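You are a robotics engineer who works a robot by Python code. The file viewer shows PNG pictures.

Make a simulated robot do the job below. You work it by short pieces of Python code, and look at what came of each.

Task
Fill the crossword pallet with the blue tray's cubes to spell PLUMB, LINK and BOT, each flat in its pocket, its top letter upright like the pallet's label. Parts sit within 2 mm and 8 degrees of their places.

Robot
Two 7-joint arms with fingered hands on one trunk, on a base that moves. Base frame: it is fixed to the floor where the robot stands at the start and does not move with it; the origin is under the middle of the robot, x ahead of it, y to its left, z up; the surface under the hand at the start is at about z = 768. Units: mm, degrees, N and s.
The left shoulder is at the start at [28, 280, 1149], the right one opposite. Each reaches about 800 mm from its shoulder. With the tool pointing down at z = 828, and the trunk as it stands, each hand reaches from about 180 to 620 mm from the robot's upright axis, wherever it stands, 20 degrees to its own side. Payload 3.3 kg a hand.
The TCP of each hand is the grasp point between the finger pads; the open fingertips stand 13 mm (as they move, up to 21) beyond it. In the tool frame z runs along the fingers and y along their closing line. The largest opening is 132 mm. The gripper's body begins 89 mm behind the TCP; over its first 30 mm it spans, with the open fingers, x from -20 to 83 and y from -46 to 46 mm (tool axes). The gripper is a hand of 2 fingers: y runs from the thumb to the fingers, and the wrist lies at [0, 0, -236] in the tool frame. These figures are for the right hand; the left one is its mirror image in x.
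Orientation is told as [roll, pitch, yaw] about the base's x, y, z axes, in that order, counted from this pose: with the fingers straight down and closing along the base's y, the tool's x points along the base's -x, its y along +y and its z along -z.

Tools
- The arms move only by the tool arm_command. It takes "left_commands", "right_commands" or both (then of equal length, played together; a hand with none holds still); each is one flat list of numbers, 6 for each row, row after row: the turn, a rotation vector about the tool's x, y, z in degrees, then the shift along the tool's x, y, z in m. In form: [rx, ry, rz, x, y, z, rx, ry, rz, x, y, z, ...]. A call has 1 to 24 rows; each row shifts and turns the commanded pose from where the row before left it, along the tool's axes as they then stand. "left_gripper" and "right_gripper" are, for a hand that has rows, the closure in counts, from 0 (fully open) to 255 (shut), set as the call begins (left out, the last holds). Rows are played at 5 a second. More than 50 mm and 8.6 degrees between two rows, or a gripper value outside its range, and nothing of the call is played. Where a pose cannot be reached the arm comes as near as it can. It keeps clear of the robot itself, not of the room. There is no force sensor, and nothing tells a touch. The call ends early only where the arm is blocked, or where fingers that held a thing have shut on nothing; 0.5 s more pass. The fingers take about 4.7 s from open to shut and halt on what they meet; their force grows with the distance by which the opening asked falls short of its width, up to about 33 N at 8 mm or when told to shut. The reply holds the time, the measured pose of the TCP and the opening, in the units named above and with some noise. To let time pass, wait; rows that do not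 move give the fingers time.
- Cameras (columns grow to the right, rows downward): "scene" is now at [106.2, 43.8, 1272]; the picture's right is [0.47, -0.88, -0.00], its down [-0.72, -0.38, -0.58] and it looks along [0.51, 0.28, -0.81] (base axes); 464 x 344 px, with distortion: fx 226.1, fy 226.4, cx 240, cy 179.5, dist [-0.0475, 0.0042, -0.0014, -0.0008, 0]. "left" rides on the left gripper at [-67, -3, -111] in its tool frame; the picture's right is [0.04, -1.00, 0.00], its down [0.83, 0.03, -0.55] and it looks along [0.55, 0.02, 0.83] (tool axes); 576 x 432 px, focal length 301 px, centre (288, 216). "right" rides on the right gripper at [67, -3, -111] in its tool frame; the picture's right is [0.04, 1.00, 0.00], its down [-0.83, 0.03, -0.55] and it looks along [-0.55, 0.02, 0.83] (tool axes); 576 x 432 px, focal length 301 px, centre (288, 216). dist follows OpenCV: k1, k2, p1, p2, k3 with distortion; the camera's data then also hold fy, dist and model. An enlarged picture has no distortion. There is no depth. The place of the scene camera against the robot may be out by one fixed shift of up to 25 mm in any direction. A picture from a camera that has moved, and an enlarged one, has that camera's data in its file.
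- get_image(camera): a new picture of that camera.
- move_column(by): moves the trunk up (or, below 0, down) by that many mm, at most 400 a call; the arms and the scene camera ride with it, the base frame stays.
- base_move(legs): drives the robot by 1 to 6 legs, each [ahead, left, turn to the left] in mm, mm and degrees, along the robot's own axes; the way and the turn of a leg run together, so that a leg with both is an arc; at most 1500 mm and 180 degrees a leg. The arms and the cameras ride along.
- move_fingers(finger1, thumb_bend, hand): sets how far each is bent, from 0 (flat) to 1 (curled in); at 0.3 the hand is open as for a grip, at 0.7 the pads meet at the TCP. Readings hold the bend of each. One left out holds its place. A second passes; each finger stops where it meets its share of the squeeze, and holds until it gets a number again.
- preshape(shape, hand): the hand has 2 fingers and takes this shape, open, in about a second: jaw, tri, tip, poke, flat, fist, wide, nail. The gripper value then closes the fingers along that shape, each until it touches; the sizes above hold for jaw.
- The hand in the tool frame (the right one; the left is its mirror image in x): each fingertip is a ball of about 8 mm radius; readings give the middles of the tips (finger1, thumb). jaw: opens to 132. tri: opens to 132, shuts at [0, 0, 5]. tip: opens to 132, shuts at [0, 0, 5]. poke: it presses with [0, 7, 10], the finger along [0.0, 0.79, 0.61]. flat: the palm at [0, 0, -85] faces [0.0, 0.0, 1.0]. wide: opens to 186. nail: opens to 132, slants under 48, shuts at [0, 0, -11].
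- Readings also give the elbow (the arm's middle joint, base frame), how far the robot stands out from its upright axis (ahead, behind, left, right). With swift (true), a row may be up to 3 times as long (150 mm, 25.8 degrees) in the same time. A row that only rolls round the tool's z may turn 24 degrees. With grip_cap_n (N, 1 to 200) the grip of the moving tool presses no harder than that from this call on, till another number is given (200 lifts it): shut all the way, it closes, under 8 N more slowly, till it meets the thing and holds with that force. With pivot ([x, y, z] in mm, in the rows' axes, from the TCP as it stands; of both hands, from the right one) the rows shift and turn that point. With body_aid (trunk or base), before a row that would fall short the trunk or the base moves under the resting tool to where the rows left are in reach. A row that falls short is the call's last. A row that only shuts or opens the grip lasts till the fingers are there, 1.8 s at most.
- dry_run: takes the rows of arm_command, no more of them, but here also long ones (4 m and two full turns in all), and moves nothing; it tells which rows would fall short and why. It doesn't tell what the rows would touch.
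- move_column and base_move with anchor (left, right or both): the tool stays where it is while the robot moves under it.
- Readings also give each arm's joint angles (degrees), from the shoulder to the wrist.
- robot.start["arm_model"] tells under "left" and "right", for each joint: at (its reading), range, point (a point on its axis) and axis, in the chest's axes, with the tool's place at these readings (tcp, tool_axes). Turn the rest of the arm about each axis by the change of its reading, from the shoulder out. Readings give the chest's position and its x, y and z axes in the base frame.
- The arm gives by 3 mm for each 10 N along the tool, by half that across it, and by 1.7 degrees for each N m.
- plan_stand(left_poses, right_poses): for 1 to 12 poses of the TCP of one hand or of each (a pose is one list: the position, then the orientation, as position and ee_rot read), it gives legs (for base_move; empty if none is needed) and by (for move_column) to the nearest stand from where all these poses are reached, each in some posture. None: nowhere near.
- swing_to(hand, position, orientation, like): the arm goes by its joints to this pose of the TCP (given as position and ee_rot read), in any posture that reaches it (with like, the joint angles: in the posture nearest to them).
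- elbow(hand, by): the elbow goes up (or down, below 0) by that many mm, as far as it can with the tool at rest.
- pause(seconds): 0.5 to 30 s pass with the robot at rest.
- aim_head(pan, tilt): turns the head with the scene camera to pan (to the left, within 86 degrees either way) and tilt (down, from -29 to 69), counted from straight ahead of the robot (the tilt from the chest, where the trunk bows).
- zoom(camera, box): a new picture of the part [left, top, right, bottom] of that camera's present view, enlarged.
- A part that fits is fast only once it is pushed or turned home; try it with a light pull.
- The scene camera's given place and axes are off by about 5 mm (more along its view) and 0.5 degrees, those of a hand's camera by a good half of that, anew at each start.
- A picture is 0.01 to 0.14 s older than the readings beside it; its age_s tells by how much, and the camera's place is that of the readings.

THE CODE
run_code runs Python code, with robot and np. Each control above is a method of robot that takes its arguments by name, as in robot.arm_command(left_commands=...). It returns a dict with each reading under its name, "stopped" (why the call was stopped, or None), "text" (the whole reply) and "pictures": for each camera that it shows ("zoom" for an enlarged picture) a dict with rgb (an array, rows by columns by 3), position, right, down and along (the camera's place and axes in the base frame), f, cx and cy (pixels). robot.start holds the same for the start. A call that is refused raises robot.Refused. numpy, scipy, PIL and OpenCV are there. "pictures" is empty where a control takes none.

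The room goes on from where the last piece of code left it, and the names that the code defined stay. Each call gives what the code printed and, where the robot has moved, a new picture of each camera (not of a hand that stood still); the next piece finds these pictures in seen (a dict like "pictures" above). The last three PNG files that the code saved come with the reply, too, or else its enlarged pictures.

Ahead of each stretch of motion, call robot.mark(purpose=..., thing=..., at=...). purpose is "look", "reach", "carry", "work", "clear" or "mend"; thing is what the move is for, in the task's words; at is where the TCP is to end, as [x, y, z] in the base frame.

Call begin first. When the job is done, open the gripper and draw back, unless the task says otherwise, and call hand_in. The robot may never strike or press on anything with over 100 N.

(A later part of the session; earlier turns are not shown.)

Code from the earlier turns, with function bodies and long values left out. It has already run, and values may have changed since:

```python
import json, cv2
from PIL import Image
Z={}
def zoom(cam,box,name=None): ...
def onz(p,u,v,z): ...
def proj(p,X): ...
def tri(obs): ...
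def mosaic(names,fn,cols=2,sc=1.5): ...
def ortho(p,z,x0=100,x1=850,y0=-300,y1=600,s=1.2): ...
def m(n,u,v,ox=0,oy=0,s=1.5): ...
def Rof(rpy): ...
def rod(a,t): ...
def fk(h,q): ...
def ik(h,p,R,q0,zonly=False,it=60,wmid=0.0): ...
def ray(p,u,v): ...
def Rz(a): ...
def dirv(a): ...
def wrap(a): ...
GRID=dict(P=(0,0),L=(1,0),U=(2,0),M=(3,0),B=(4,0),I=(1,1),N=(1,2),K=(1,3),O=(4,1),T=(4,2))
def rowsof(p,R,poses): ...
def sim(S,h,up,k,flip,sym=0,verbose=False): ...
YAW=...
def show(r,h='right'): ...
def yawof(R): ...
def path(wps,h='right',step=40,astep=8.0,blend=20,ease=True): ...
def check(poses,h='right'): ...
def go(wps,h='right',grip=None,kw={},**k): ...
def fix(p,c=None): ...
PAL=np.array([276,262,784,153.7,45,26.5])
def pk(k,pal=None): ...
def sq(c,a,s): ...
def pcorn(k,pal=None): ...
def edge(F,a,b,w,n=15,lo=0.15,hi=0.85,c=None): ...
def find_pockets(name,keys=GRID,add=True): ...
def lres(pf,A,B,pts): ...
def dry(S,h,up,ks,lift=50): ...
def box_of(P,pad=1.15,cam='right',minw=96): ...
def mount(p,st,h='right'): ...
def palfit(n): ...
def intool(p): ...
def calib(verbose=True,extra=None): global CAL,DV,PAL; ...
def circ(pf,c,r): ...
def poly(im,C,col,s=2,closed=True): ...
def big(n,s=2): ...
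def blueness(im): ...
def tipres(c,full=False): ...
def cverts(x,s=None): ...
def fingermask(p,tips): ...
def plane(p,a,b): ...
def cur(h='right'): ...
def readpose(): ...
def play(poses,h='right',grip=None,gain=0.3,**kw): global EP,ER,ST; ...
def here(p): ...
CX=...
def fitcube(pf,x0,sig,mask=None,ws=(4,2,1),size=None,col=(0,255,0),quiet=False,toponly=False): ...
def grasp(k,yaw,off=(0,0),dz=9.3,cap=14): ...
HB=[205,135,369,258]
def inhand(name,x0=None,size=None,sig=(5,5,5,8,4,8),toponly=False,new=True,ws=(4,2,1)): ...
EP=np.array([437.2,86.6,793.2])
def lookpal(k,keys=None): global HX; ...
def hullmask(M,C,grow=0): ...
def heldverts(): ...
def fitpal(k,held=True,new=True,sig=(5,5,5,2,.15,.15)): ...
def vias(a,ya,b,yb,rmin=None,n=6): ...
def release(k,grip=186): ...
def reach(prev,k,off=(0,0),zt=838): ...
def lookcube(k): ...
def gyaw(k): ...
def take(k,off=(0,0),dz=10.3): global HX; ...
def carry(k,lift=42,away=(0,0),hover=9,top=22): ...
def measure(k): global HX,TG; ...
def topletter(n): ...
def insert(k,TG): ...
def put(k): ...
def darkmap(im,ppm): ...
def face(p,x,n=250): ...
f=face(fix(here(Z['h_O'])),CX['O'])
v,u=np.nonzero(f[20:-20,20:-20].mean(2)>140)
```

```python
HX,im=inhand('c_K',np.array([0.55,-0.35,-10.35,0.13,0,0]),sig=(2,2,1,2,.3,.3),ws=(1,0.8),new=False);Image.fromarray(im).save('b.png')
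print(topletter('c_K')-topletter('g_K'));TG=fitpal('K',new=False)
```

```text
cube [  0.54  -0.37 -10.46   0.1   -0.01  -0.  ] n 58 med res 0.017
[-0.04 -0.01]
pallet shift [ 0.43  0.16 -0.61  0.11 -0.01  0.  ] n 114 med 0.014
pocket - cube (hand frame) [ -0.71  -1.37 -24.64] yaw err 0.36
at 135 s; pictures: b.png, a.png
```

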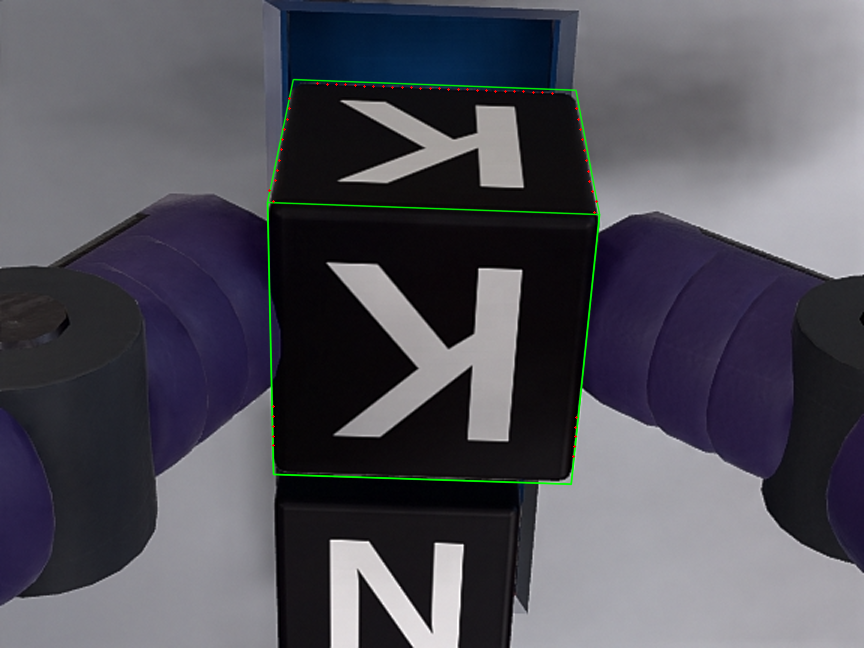

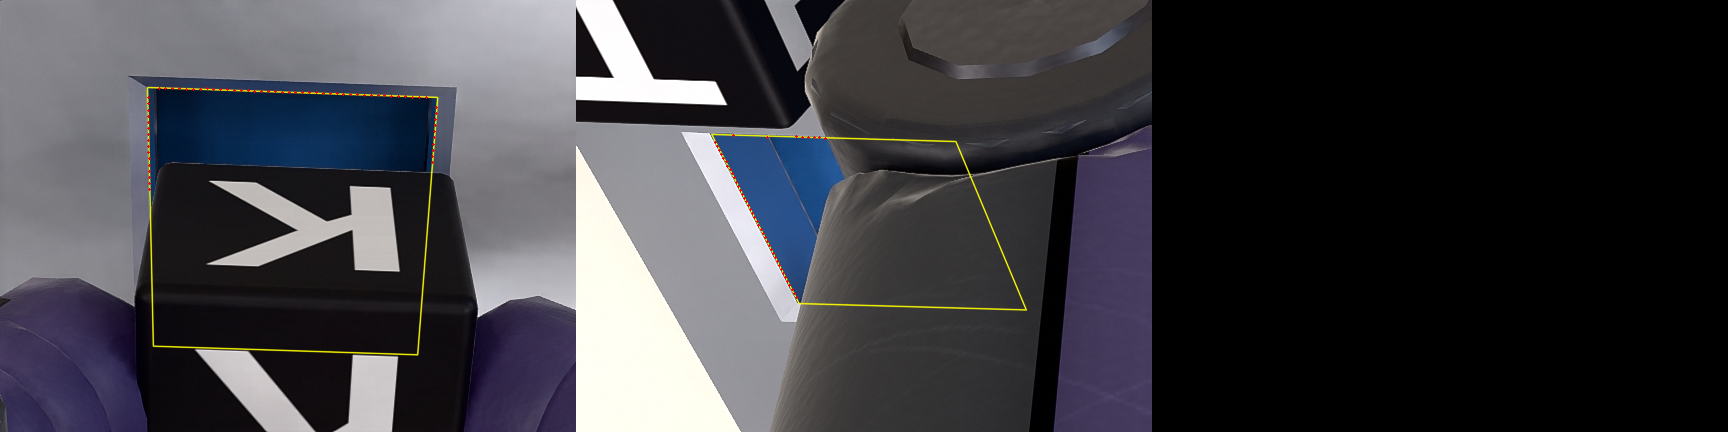

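```python
def seatview(k):
    p=zoom('right',HB,'i_'+k);print('letter shift',topletter('i_'+k)-topletter('c_'+k))
    im=big('i_'+k,1.5);im=(255*(im/255.)**0.6).astype('u1');poly(im,proj(fix(here(p)),sq(TG[0],TG[1],29.4)),(255,255,0),1.5);Image.fromarray(im).save('a.png')
insert('K',TG);seatview('K')
```

```text
t 136.4 aim [415.15 241.95 799.1 ] 153.0 off [ 1.52  1.21 -0.03] [-0.1  -0.11 -0.  ] w 24.2 [[-0.2, 17.0, 3.9], [0.5, -17.8, 3.9]] 
   q [84.7, 46.4, -109.8, 103.0, -67.2, -9.9, -30.8] elbow [508.6, 83.5, 1186.9] chest z 1221.4
letter shift [0.12 0.11]
at 136 s; pictures: scene, right, a.png
```

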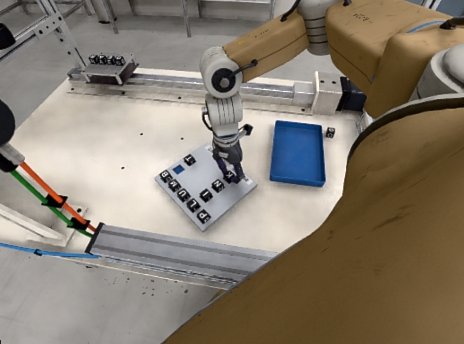

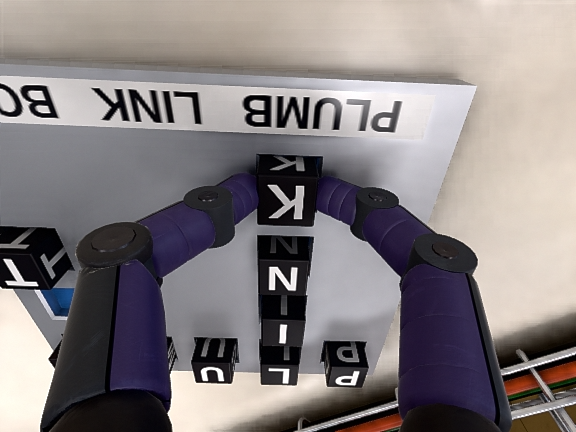

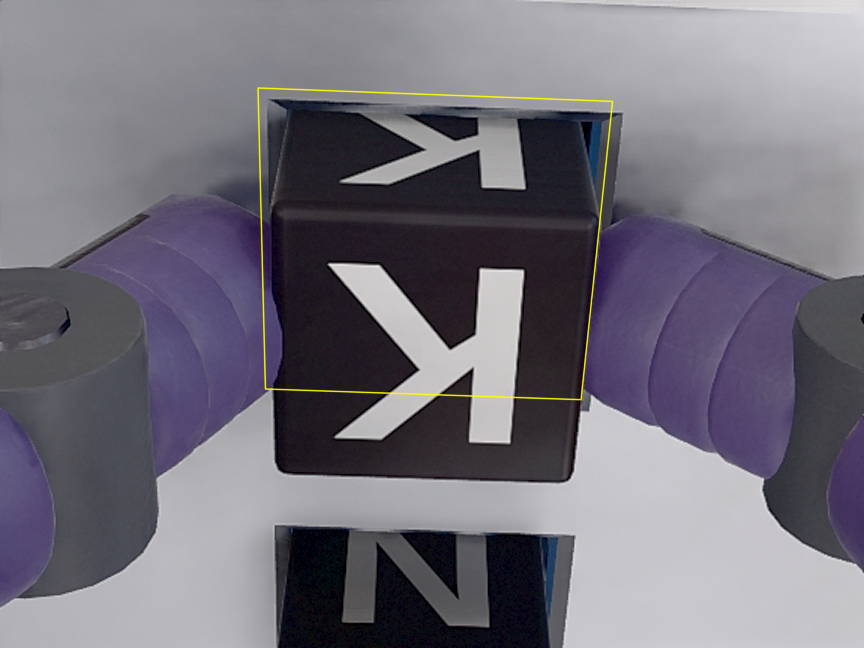

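```python
YAW['O']=(93,153.7)
release('K');reach('K','O');lookcube('O')
f=face(fix(here(Z['h_O'])),CX['O'],500);W=f.mean(2)>130;W[:40]=W[-40:]=0;W[:,:40]=W[:,-40:]=0;v,u=np.nonzero(W)
print('O width,height',np.ptp(u),np.ptp(v),'side strokes',W[250].sum()/2,'top/bottom strokes',W[:,250].sum()/2);Image.fromarray(f).save('b.png')
```

```text
t 137.7 aim [415.15 241.95 799.1 ] 153.0 off [ 1.78  0.85 -0.19] [-0.11 -0.12 -0.01] w 33.9 [[-0.1, 25.1, 5.1], [-0.6, -26.0, 5.4]] 
   q [84.7, 46.4, -109.8, 103.0, -67.2, -9.9, -30.8] elbow [508.6, 83.5, 1186.9] chest z 1221.4
13 rows
t 140.9 aim [706.72 -19.12 823.  ] 93.0 off [2.18 0.39 1.16] [-0.34  0.1   0.27] w 35.5 [[0.7, 25.8, 4.9], [-0.6, -26.0, 5.4]] 
   q [81.9, 83.2, -108.5, 56.8, -65.9, 13.5, -49.7] elbow [532.1, -99.4, 1203.1] chest z 1221.6
cube [705.62 -19.11 780.5   93.25  -0.    -0.07] n 123 med res 0.023
EP [708.46 -18.81 823.93]
O width,height 298 305 side strokes 62.5 top/bottom strokes 49.5
at 141 s; pictures: scene, right, a.png, b.png
```

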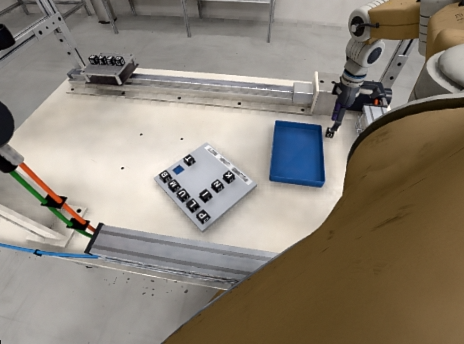

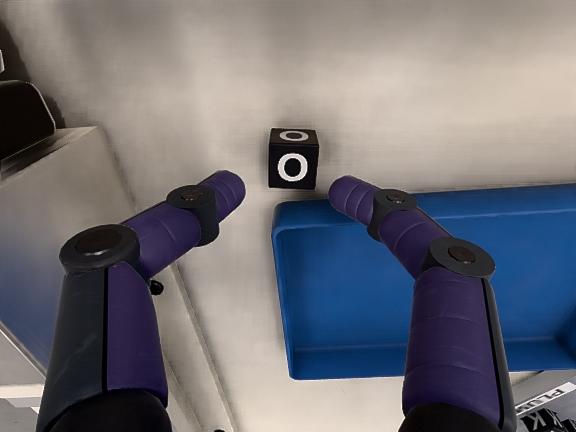

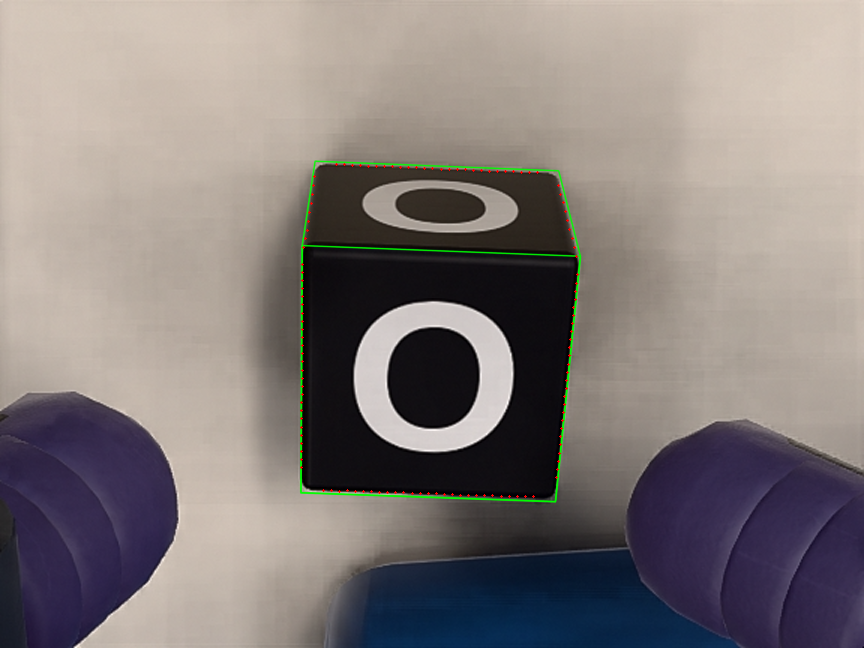

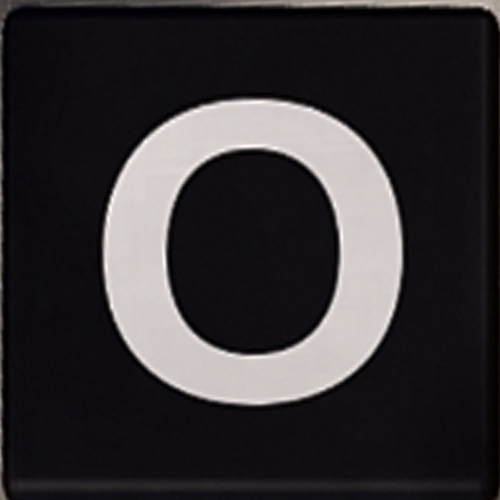

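```python
def measure(k):
    global HX,TG
    HX,im=inhand('c_'+k,HX*[1,1,1,1,0,0],sig=(2,2,1,2,.3,.3),ws=(1.2,0.8));Image.fromarray(im).save('b.png')
    print('letter shift',topletter('c_'+k)-topletter('g_'+k));TG=fitpal(k)
take('O',dz=10.8);carry('O',lift=48,top=30);measure('O')
```

```text
4 rows
t 142.1 aim [705.62 -19.11 791.3 ] 93.2 off [ 0.16  0.9  -0.52] [ 0.25 -0.11 -0.02] w 35.2 [[0.7, 25.8, 4.9], [-0.6, -26.0, 5.4]] 
   q [74.2, 81.1, -109.8, 56.5, -56.6, 16.8, -45.3] elbow [533.3, -91.2, 1192.8] chest z 1221.6
t 143.4 aim [705.66 -18.84 791.15] 93.2 off [-0.19  0.42 -0.52] [ 0.16 -0.08 -0.01] w 22.3 [[-1.3, 17.7, 4.9], [0.5, -18.0, 3.9]] 
   q [74.1, 81.2, -109.8, 56.7, -56.5, 16.7, -45.2] elbow [533.3, -91.2, 1192.8] chest z 1221.6
cube [-0.93  0.16 -9.39  0.05 -0.01  0.06] n 82 med res 0.052
17 rows
t 147.9 aim [395.3  400.18 815.64] 152.9 off [1.03 2.   0.02] [-0.    0.02 -0.09] w 22.3 [[-1.3, 17.7, 4.9], [0.5, -18.0, 3.9]] 
   q [86.9, 13.8, -114.2, 52.7, -67.0, 11.5, -43.9] elbow [400.2, 204.1, 1192.2] chest z 1224.4
cube [-1.03  0.12 -9.29  0.23 -0.02 -0.01] n 56 med res 0.016
letter shift [ 0.01 -0.02]
pallet shift [ 0.16  0.79  0.2  -0.07 -0.    0.  ] n 55 med 0.035
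pocket - cube (hand frame) [  0.3    1.05 -21.35] yaw err -0.17
at 148 s; pictures: scene, right, c.png, b.png, a.png
```

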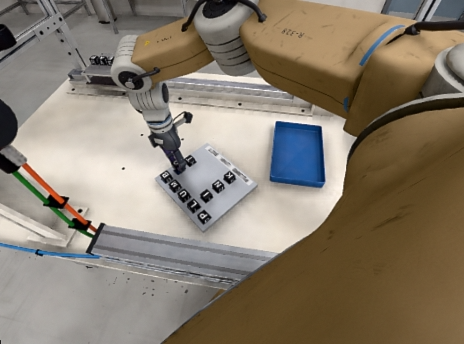

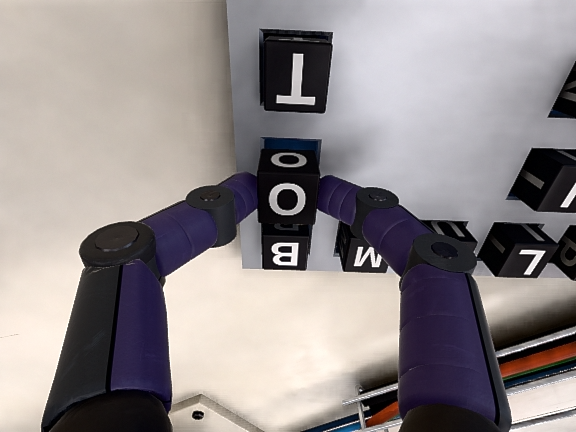

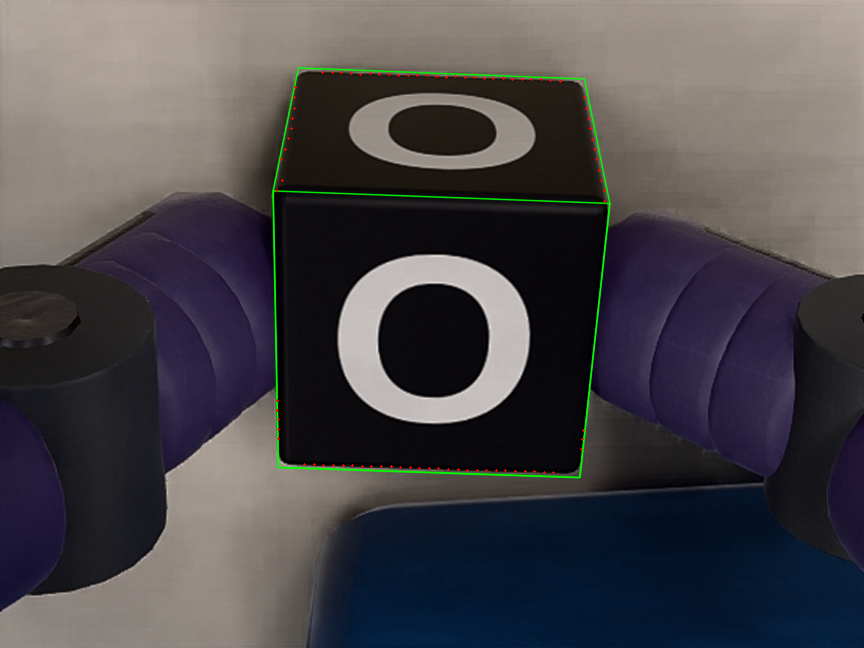

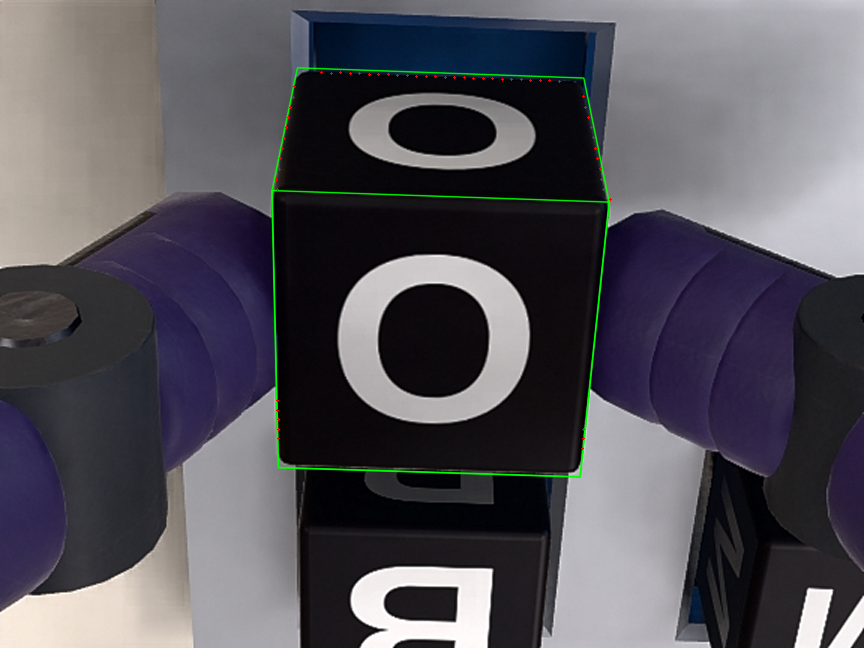

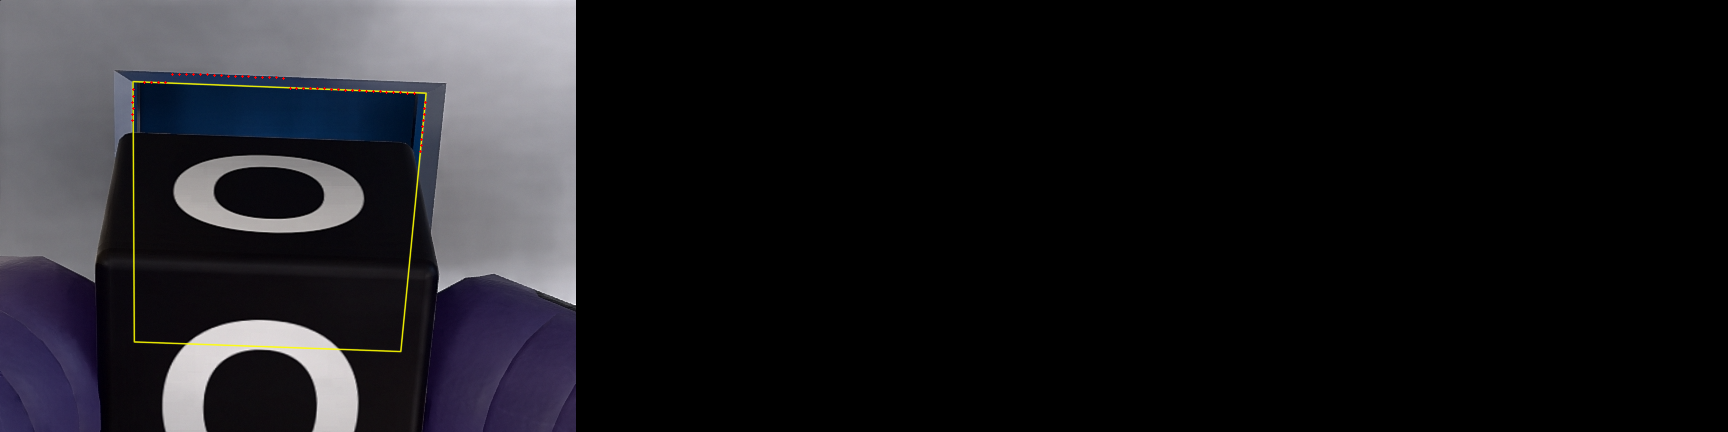

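```python
TG=(TG[0]-Rz(153)@np.array([0.2,0.3,0.3]),TG[1])
insert('O',TG);seatview('O')
```

```text
t 149.4 aim [395.68 401.16 799.12] 152.7 off [-0.38  0.45  0.01] [-0.06 -0.01  0.19] w 22.3 [[-1.3, 17.7, 4.9], [0.5, -18.0, 3.9]] 
   q [85.0, 13.1, -114.8, 50.9, -65.4, 11.2, -44.4] elbow [396.9, 208.3, 1181.0] chest z 1224.4
letter shift [-0.  0.]
at 149 s; pictures: scene, right, a.png
```

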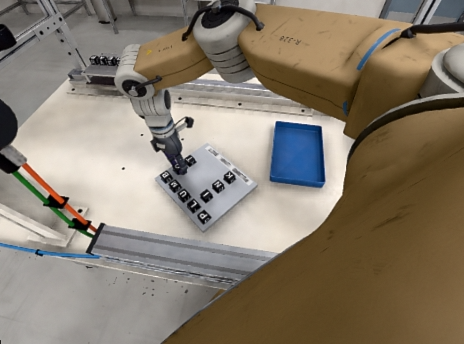

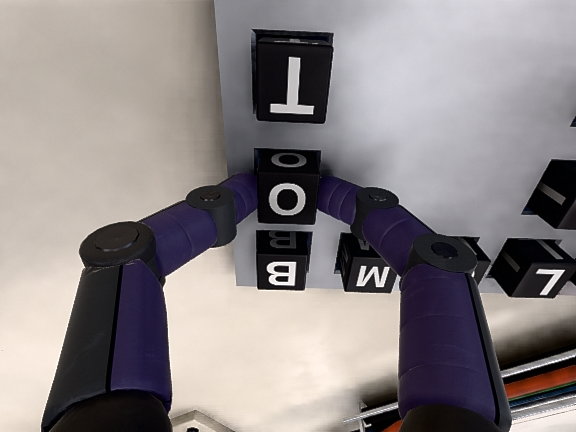

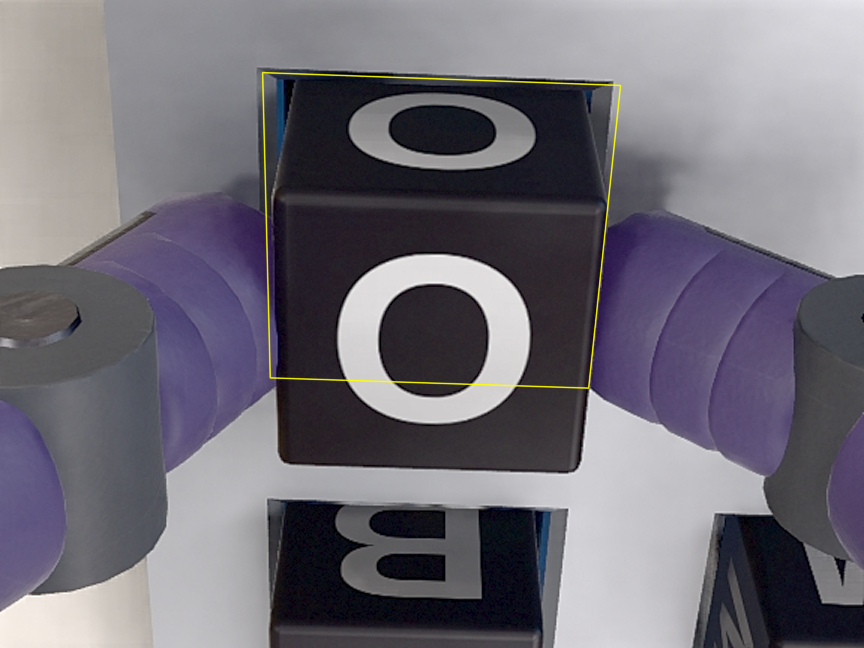

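```python
release('O')
robot.mark(purpose='clear',thing='crossword pallet',at=[425,300,950])
go([(EP+[0,0,50],153),([425,300,950],153)],grip=60,step=25,blend=18,kw=dict(gain=0.8))
ims=[];FX={}
for k in 'PLUMBINKOT':
    x0=np.r_[pk(k)+[0,0,4.4],PAL[3],0,0];p=zoom('right',box_of(cverts(x0),pad=1.8),'f_'+k);ims.append((255*(p['rgb']/255.)**0.7).astype('u1'))
    FX[k],_=fitcube(fix(here(p)),x0,[5,5,1,5,.2,.2],toponly=True,quiet=True,ws=(3,1.5,1))
    print(k,Rz(-PAL[3])@(FX[k]-x0)[:3],(FX[k][3]-PAL[3]).round(1))
mosaic(ims,'a.png',4,0.75)
zoom('scene',[150,135,270,235],'s_end');zoom('right',box_of(np.vstack([sq(pk(k),PAL[3],110) for k in GRID]),pad=1.0),'r_end')
mosaic(['s_end',Z['r_end']['rgb'][::-1,::-1].copy()],'b.png',2,1.6)
```

```text
t 150.4 aim [395.68 401.16 799.12] 152.7 off [-0.53  0.45  0.11] [-0.05 -0.01  0.2 ] w 36.1 [[-0.3, 26.3, 5.0], [-0.6, -26.1, 3.9]] 
   q [85.0, 13.1, -114.8, 50.9, -65.4, 11.2, -44.4] elbow [396.9, 208.3, 1181.0] chest z 1224.4
10 rows
t 153.5 aim [425. 300. 950.] 153.0 off [ 0.44  0.83 -0.26] [-0.03 -0.01 -0.14] w 97.4 [[0.7, 58.8, 4.8], [-0.1, -59.2, 3.9]] 
   q [113.4, 38.6, -118.1, 99.4, -73.6, 14.7, -27.4] elbow [486.2, 107.7, 1303.4] chest z 1222.5
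P [ 0.52 -0.1  -0.09] 0.0
L [-0.22 -1.15 -0.12] 0.1
U [-0.82 -0.55  0.12] -1.7
M [-0.69 -0.32 -0.11] -0.4
B [-0.82 -1.79 -0.08] 0.2
I [-0.78 -0.32 -0.09] -0.4
N [-0.88 -1.68 -0.04] -0.1
K [-0.84 -1.58 -0.17] -0.1
O [ 0.45 -0.74 -0.01] 0.6
T [ 0.36 -0.34  0.12] -0.2
at 154 s; pictures: scene, right, a.png, b.png
```

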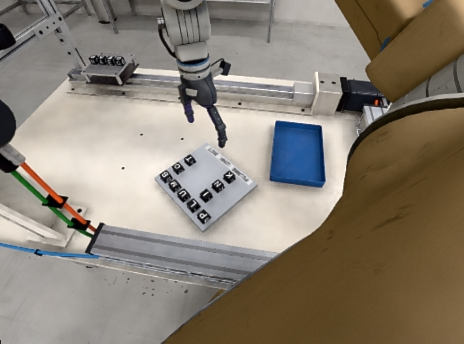

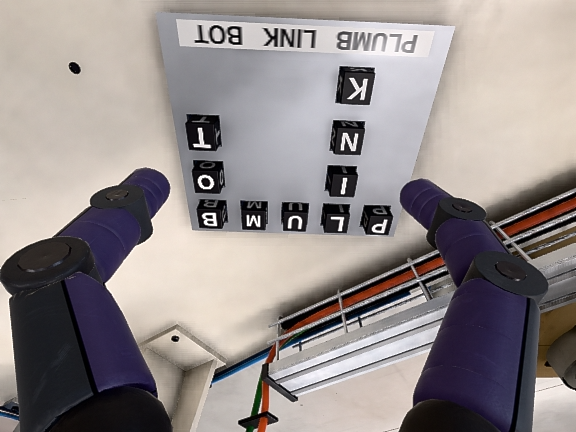

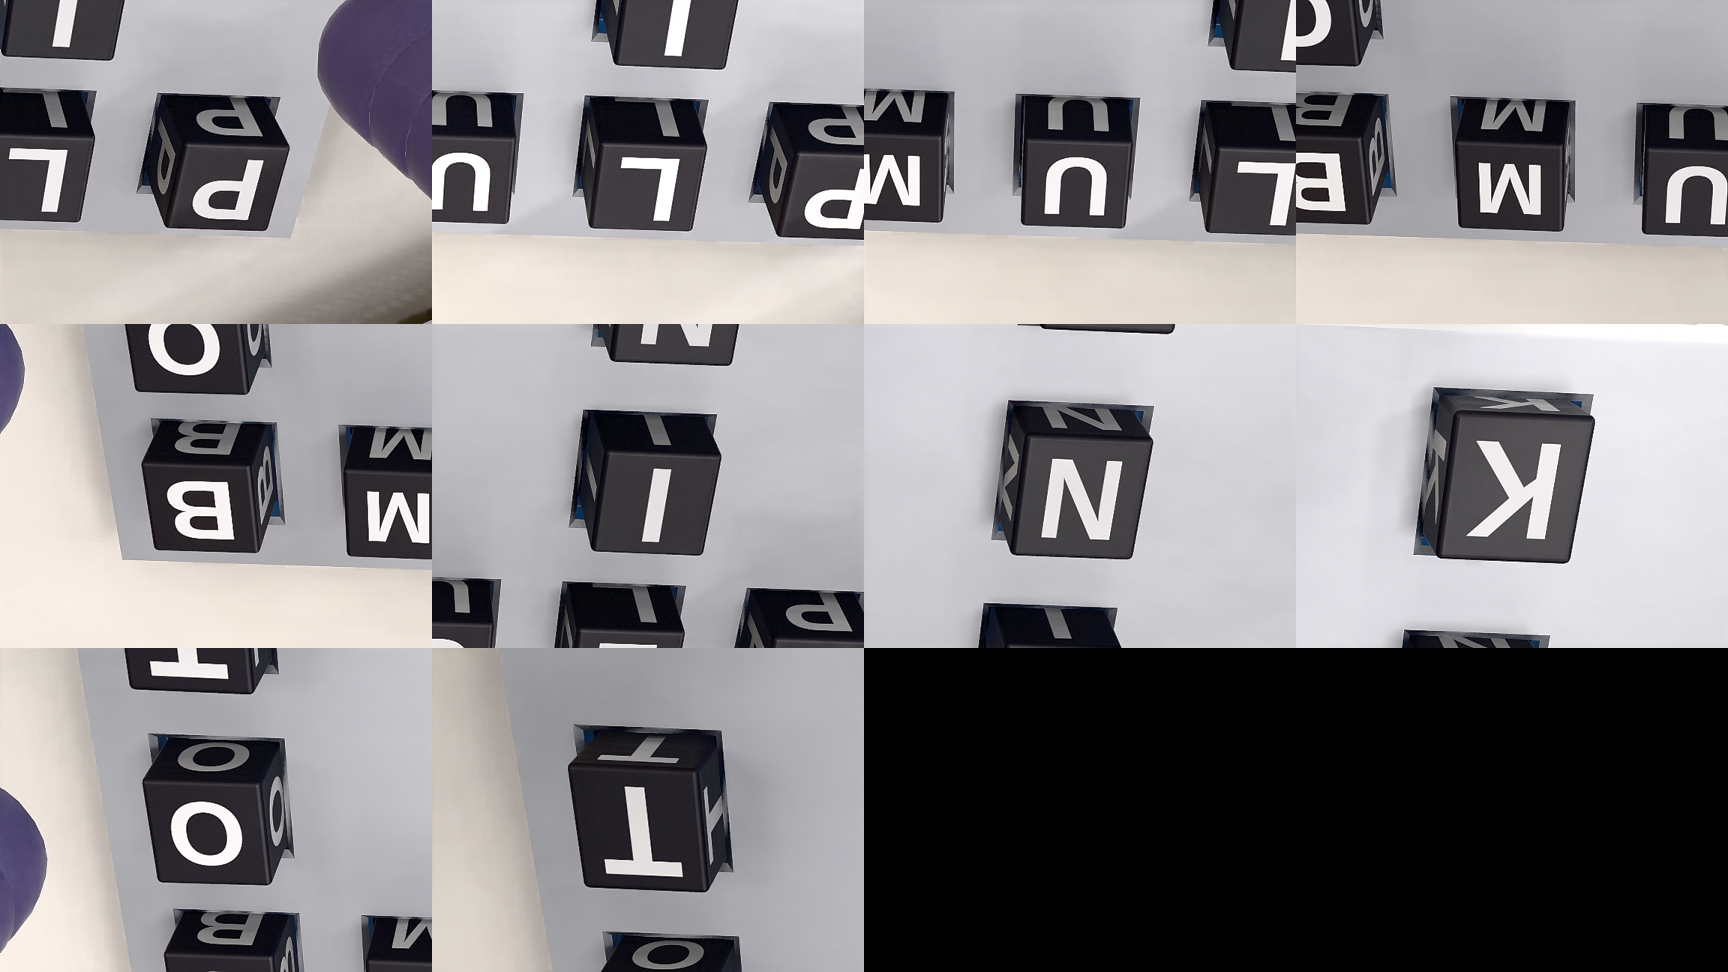

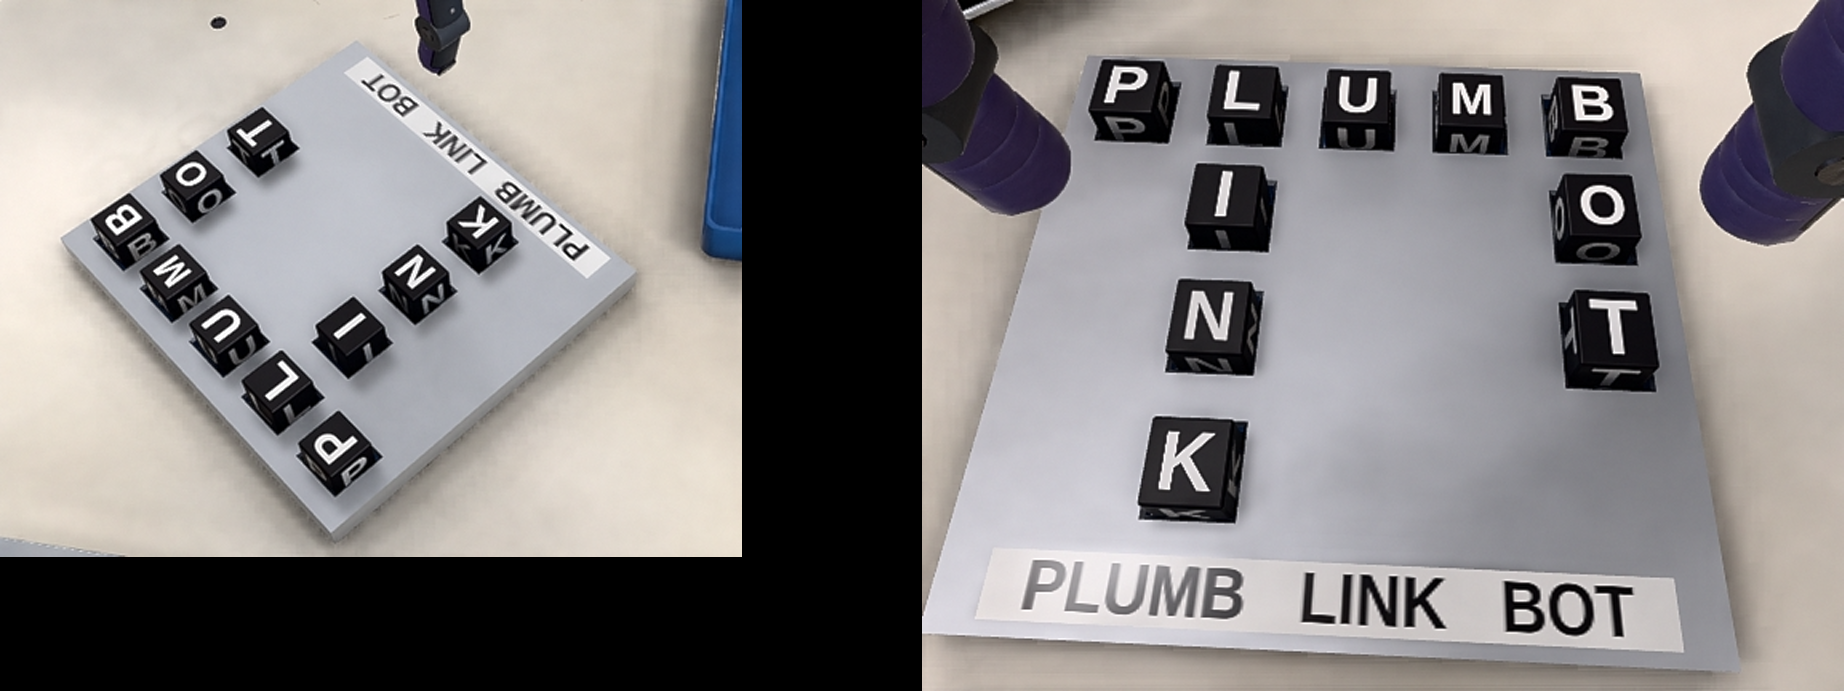

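```python
def centroid(p,V):
    V=V.mean(0)+(V-V.mean(0))*0.88;M=np.zeros(p['rgb'].shape[:2],'u1');hullmask(M,proj(p,V));g=p['rgb'].mean(2)
    n,lab,st,cen=cv2.connectedComponentsWithStats((g>(np.percentile(g[M>0],97)+np.percentile(g[M>0],20))/2).astype('u1'))
    i=np.bincount(lab[M>0],minlength=n)[1:].argmax()+1;return cen[i]+.5
sc=robot.get_image(camera='scene')['pictures']['scene'];H=[]
for k in 'PLUMBINKOT':
    V=cverts(FX[k])[:4];Vs=V+[9,0,0];c=proj(sc,Vs.mean(0))[0];p=zoom('scene',[c[0]-39,c[1]-29,c[0]+39,c[1]+29]);ph=fix(here(Z['f_'+k]))
    X,e=tri([(p,*centroid(p,Vs)),(ph,*centroid(ph,V))]);H.append(X);print(k,X,e)
H=np.array(H);A=np.c_[H[:,:2],np.ones(10)];print('height against the common plane',H[:,2]-A@np.linalg.lstsq(A,H[:,2],rcond=None)[0])
zoom('scene',[60,20,400,260],'s_all');mosaic(['s_all'],'a.png',1,2)
```

```text
P [306.03 259.56 837.78] [5.4, 5.4]
L [321.76 291.01 830.7 ] [6.2, 6.2]
U [321.52 343.84 809.15] [4.0, 4.0]
M [342.46 381.37 813.91] [5.6, 5.6]
B [362.35 420.57 813.93] [6.2, 6.2]
I [351.61 277.24 824.9 ] [4.2, 4.2]
N [378.26 264.76 806.34] [1.3, 1.3]
K [416.65 243.76 807.44] [0.8, 0.8]
O [401.19 396.4  819.15] [4.0, 4.0]
T [436.05 375.93 821.68] [2.8, 2.8]
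height against the common plane [ 12.8    7.68 -13.14  -5.83  -3.34   4.54 -11.64  -7.16   5.26  10.84]
at 154 s; pictures: a.png
```

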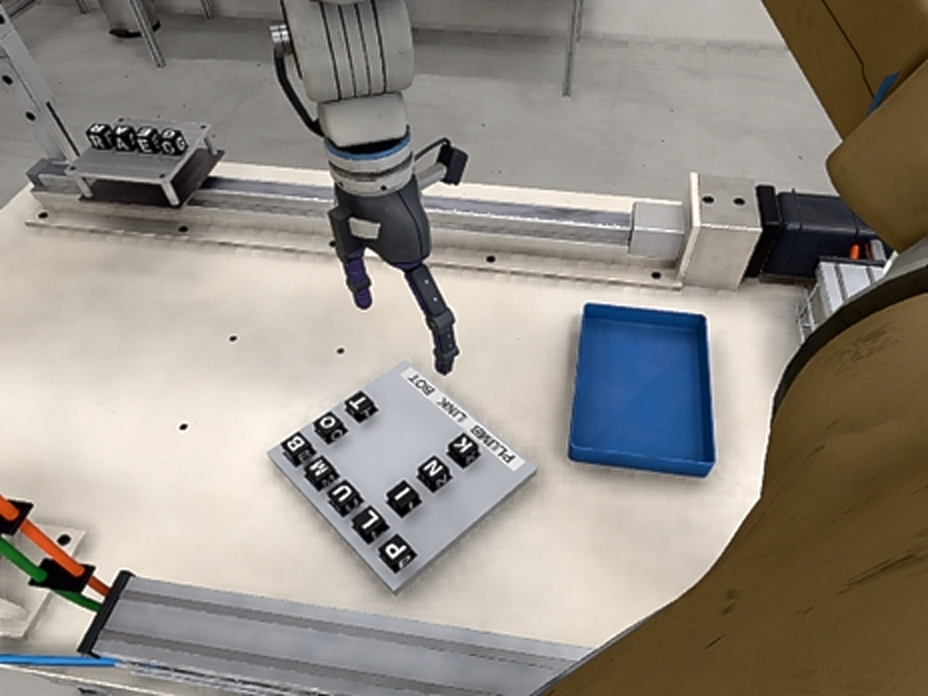

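```python
H=[];ims=[]
for k in 'PLUMBINKOT':
    V=cverts(FX[k])[:4];Vs=V+[9,0,0];c=proj(sc,Vs.mean(0))[0];p=zoom('scene',[c[0]-39,c[1]-29,c[0]+39,c[1]+29]);ph=fix(here(Z['f_'+k]))
    g=p['rgb'].mean(2);n,lab,st,cen=cv2.connectedComponentsWithStats((g>135).astype('u1'));c=proj(p,Vs.mean(0))[0]
    cand=[i for i in range(1,n) if 40<st[i,4]<900 and np.linalg.norm(cen[i]-c)<32];i=max(cand,key=lambda i:g[lab==i].mean())
    X,e=tri([(p,*(cen[i]+.5)),(ph,*centroid(ph,V))]);H.append(X);print(k,X,e)
    im=p['rgb'].copy();im[lab==i]=(255,0,0);ims.append(im[int(c[1])-60:int(c[1])+60,int(c[0])-60:int(c[0])+60])
H=np.array(H);A=np.c_[H[:,:2],np.ones(10)];print('height against the common plane',H[:,2]-A@np.linalg.lstsq(A,H[:,2],rcond=None)[0]);mosaic(ims,'a.png',5,2)
```

```text
P [275.96 264.81 804.09] [1.6, 1.6]
L [299.73 301.58 804.32] [1.9, 1.9]
U [319.27 343.29 804.49] [2.3, 2.3]
M [338.38 381.84 804.6 ] [2.4, 2.4]
B [358.88 421.73 804.4 ] [2.5, 2.5]
I [338.26 283.54 805.23] [1.7, 1.7]
N [378.25 264.76 806.33] [1.3, 1.3]
K [416.65 243.75 807.43] [0.8, 0.8]
O [396.96 401.45 805.39] [2.5, 2.5]
T [433.17 381.9  806.44] [2.5, 2.5]
height against the common plane [-0.07 -0.02  0.12  0.18 -0.09 -0.09 -0.01  0.07 -0.1   0.  ]
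at 154 s; pictures: a.png
```

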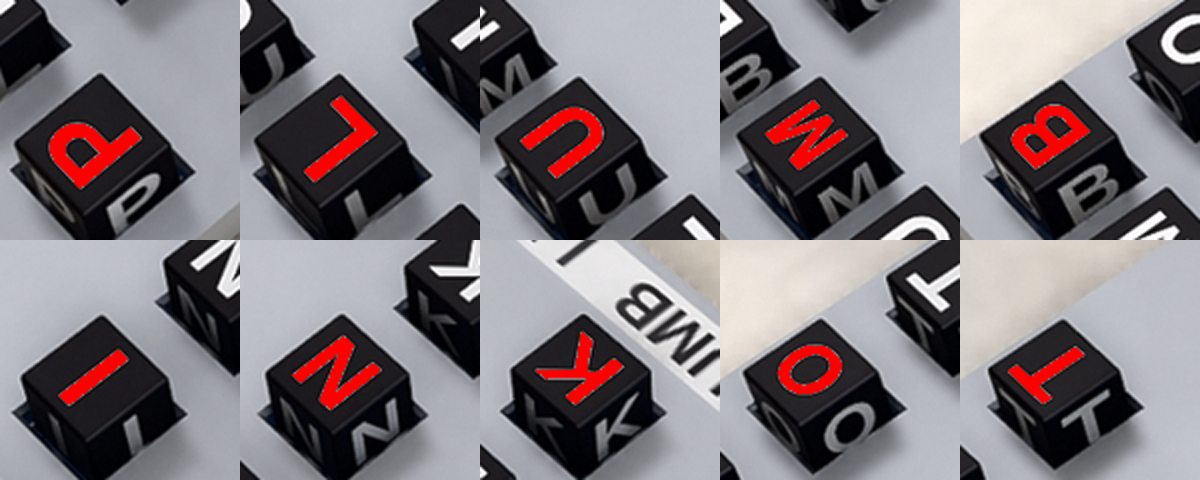

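Request:
hand_in()

```text
Handed in.
```

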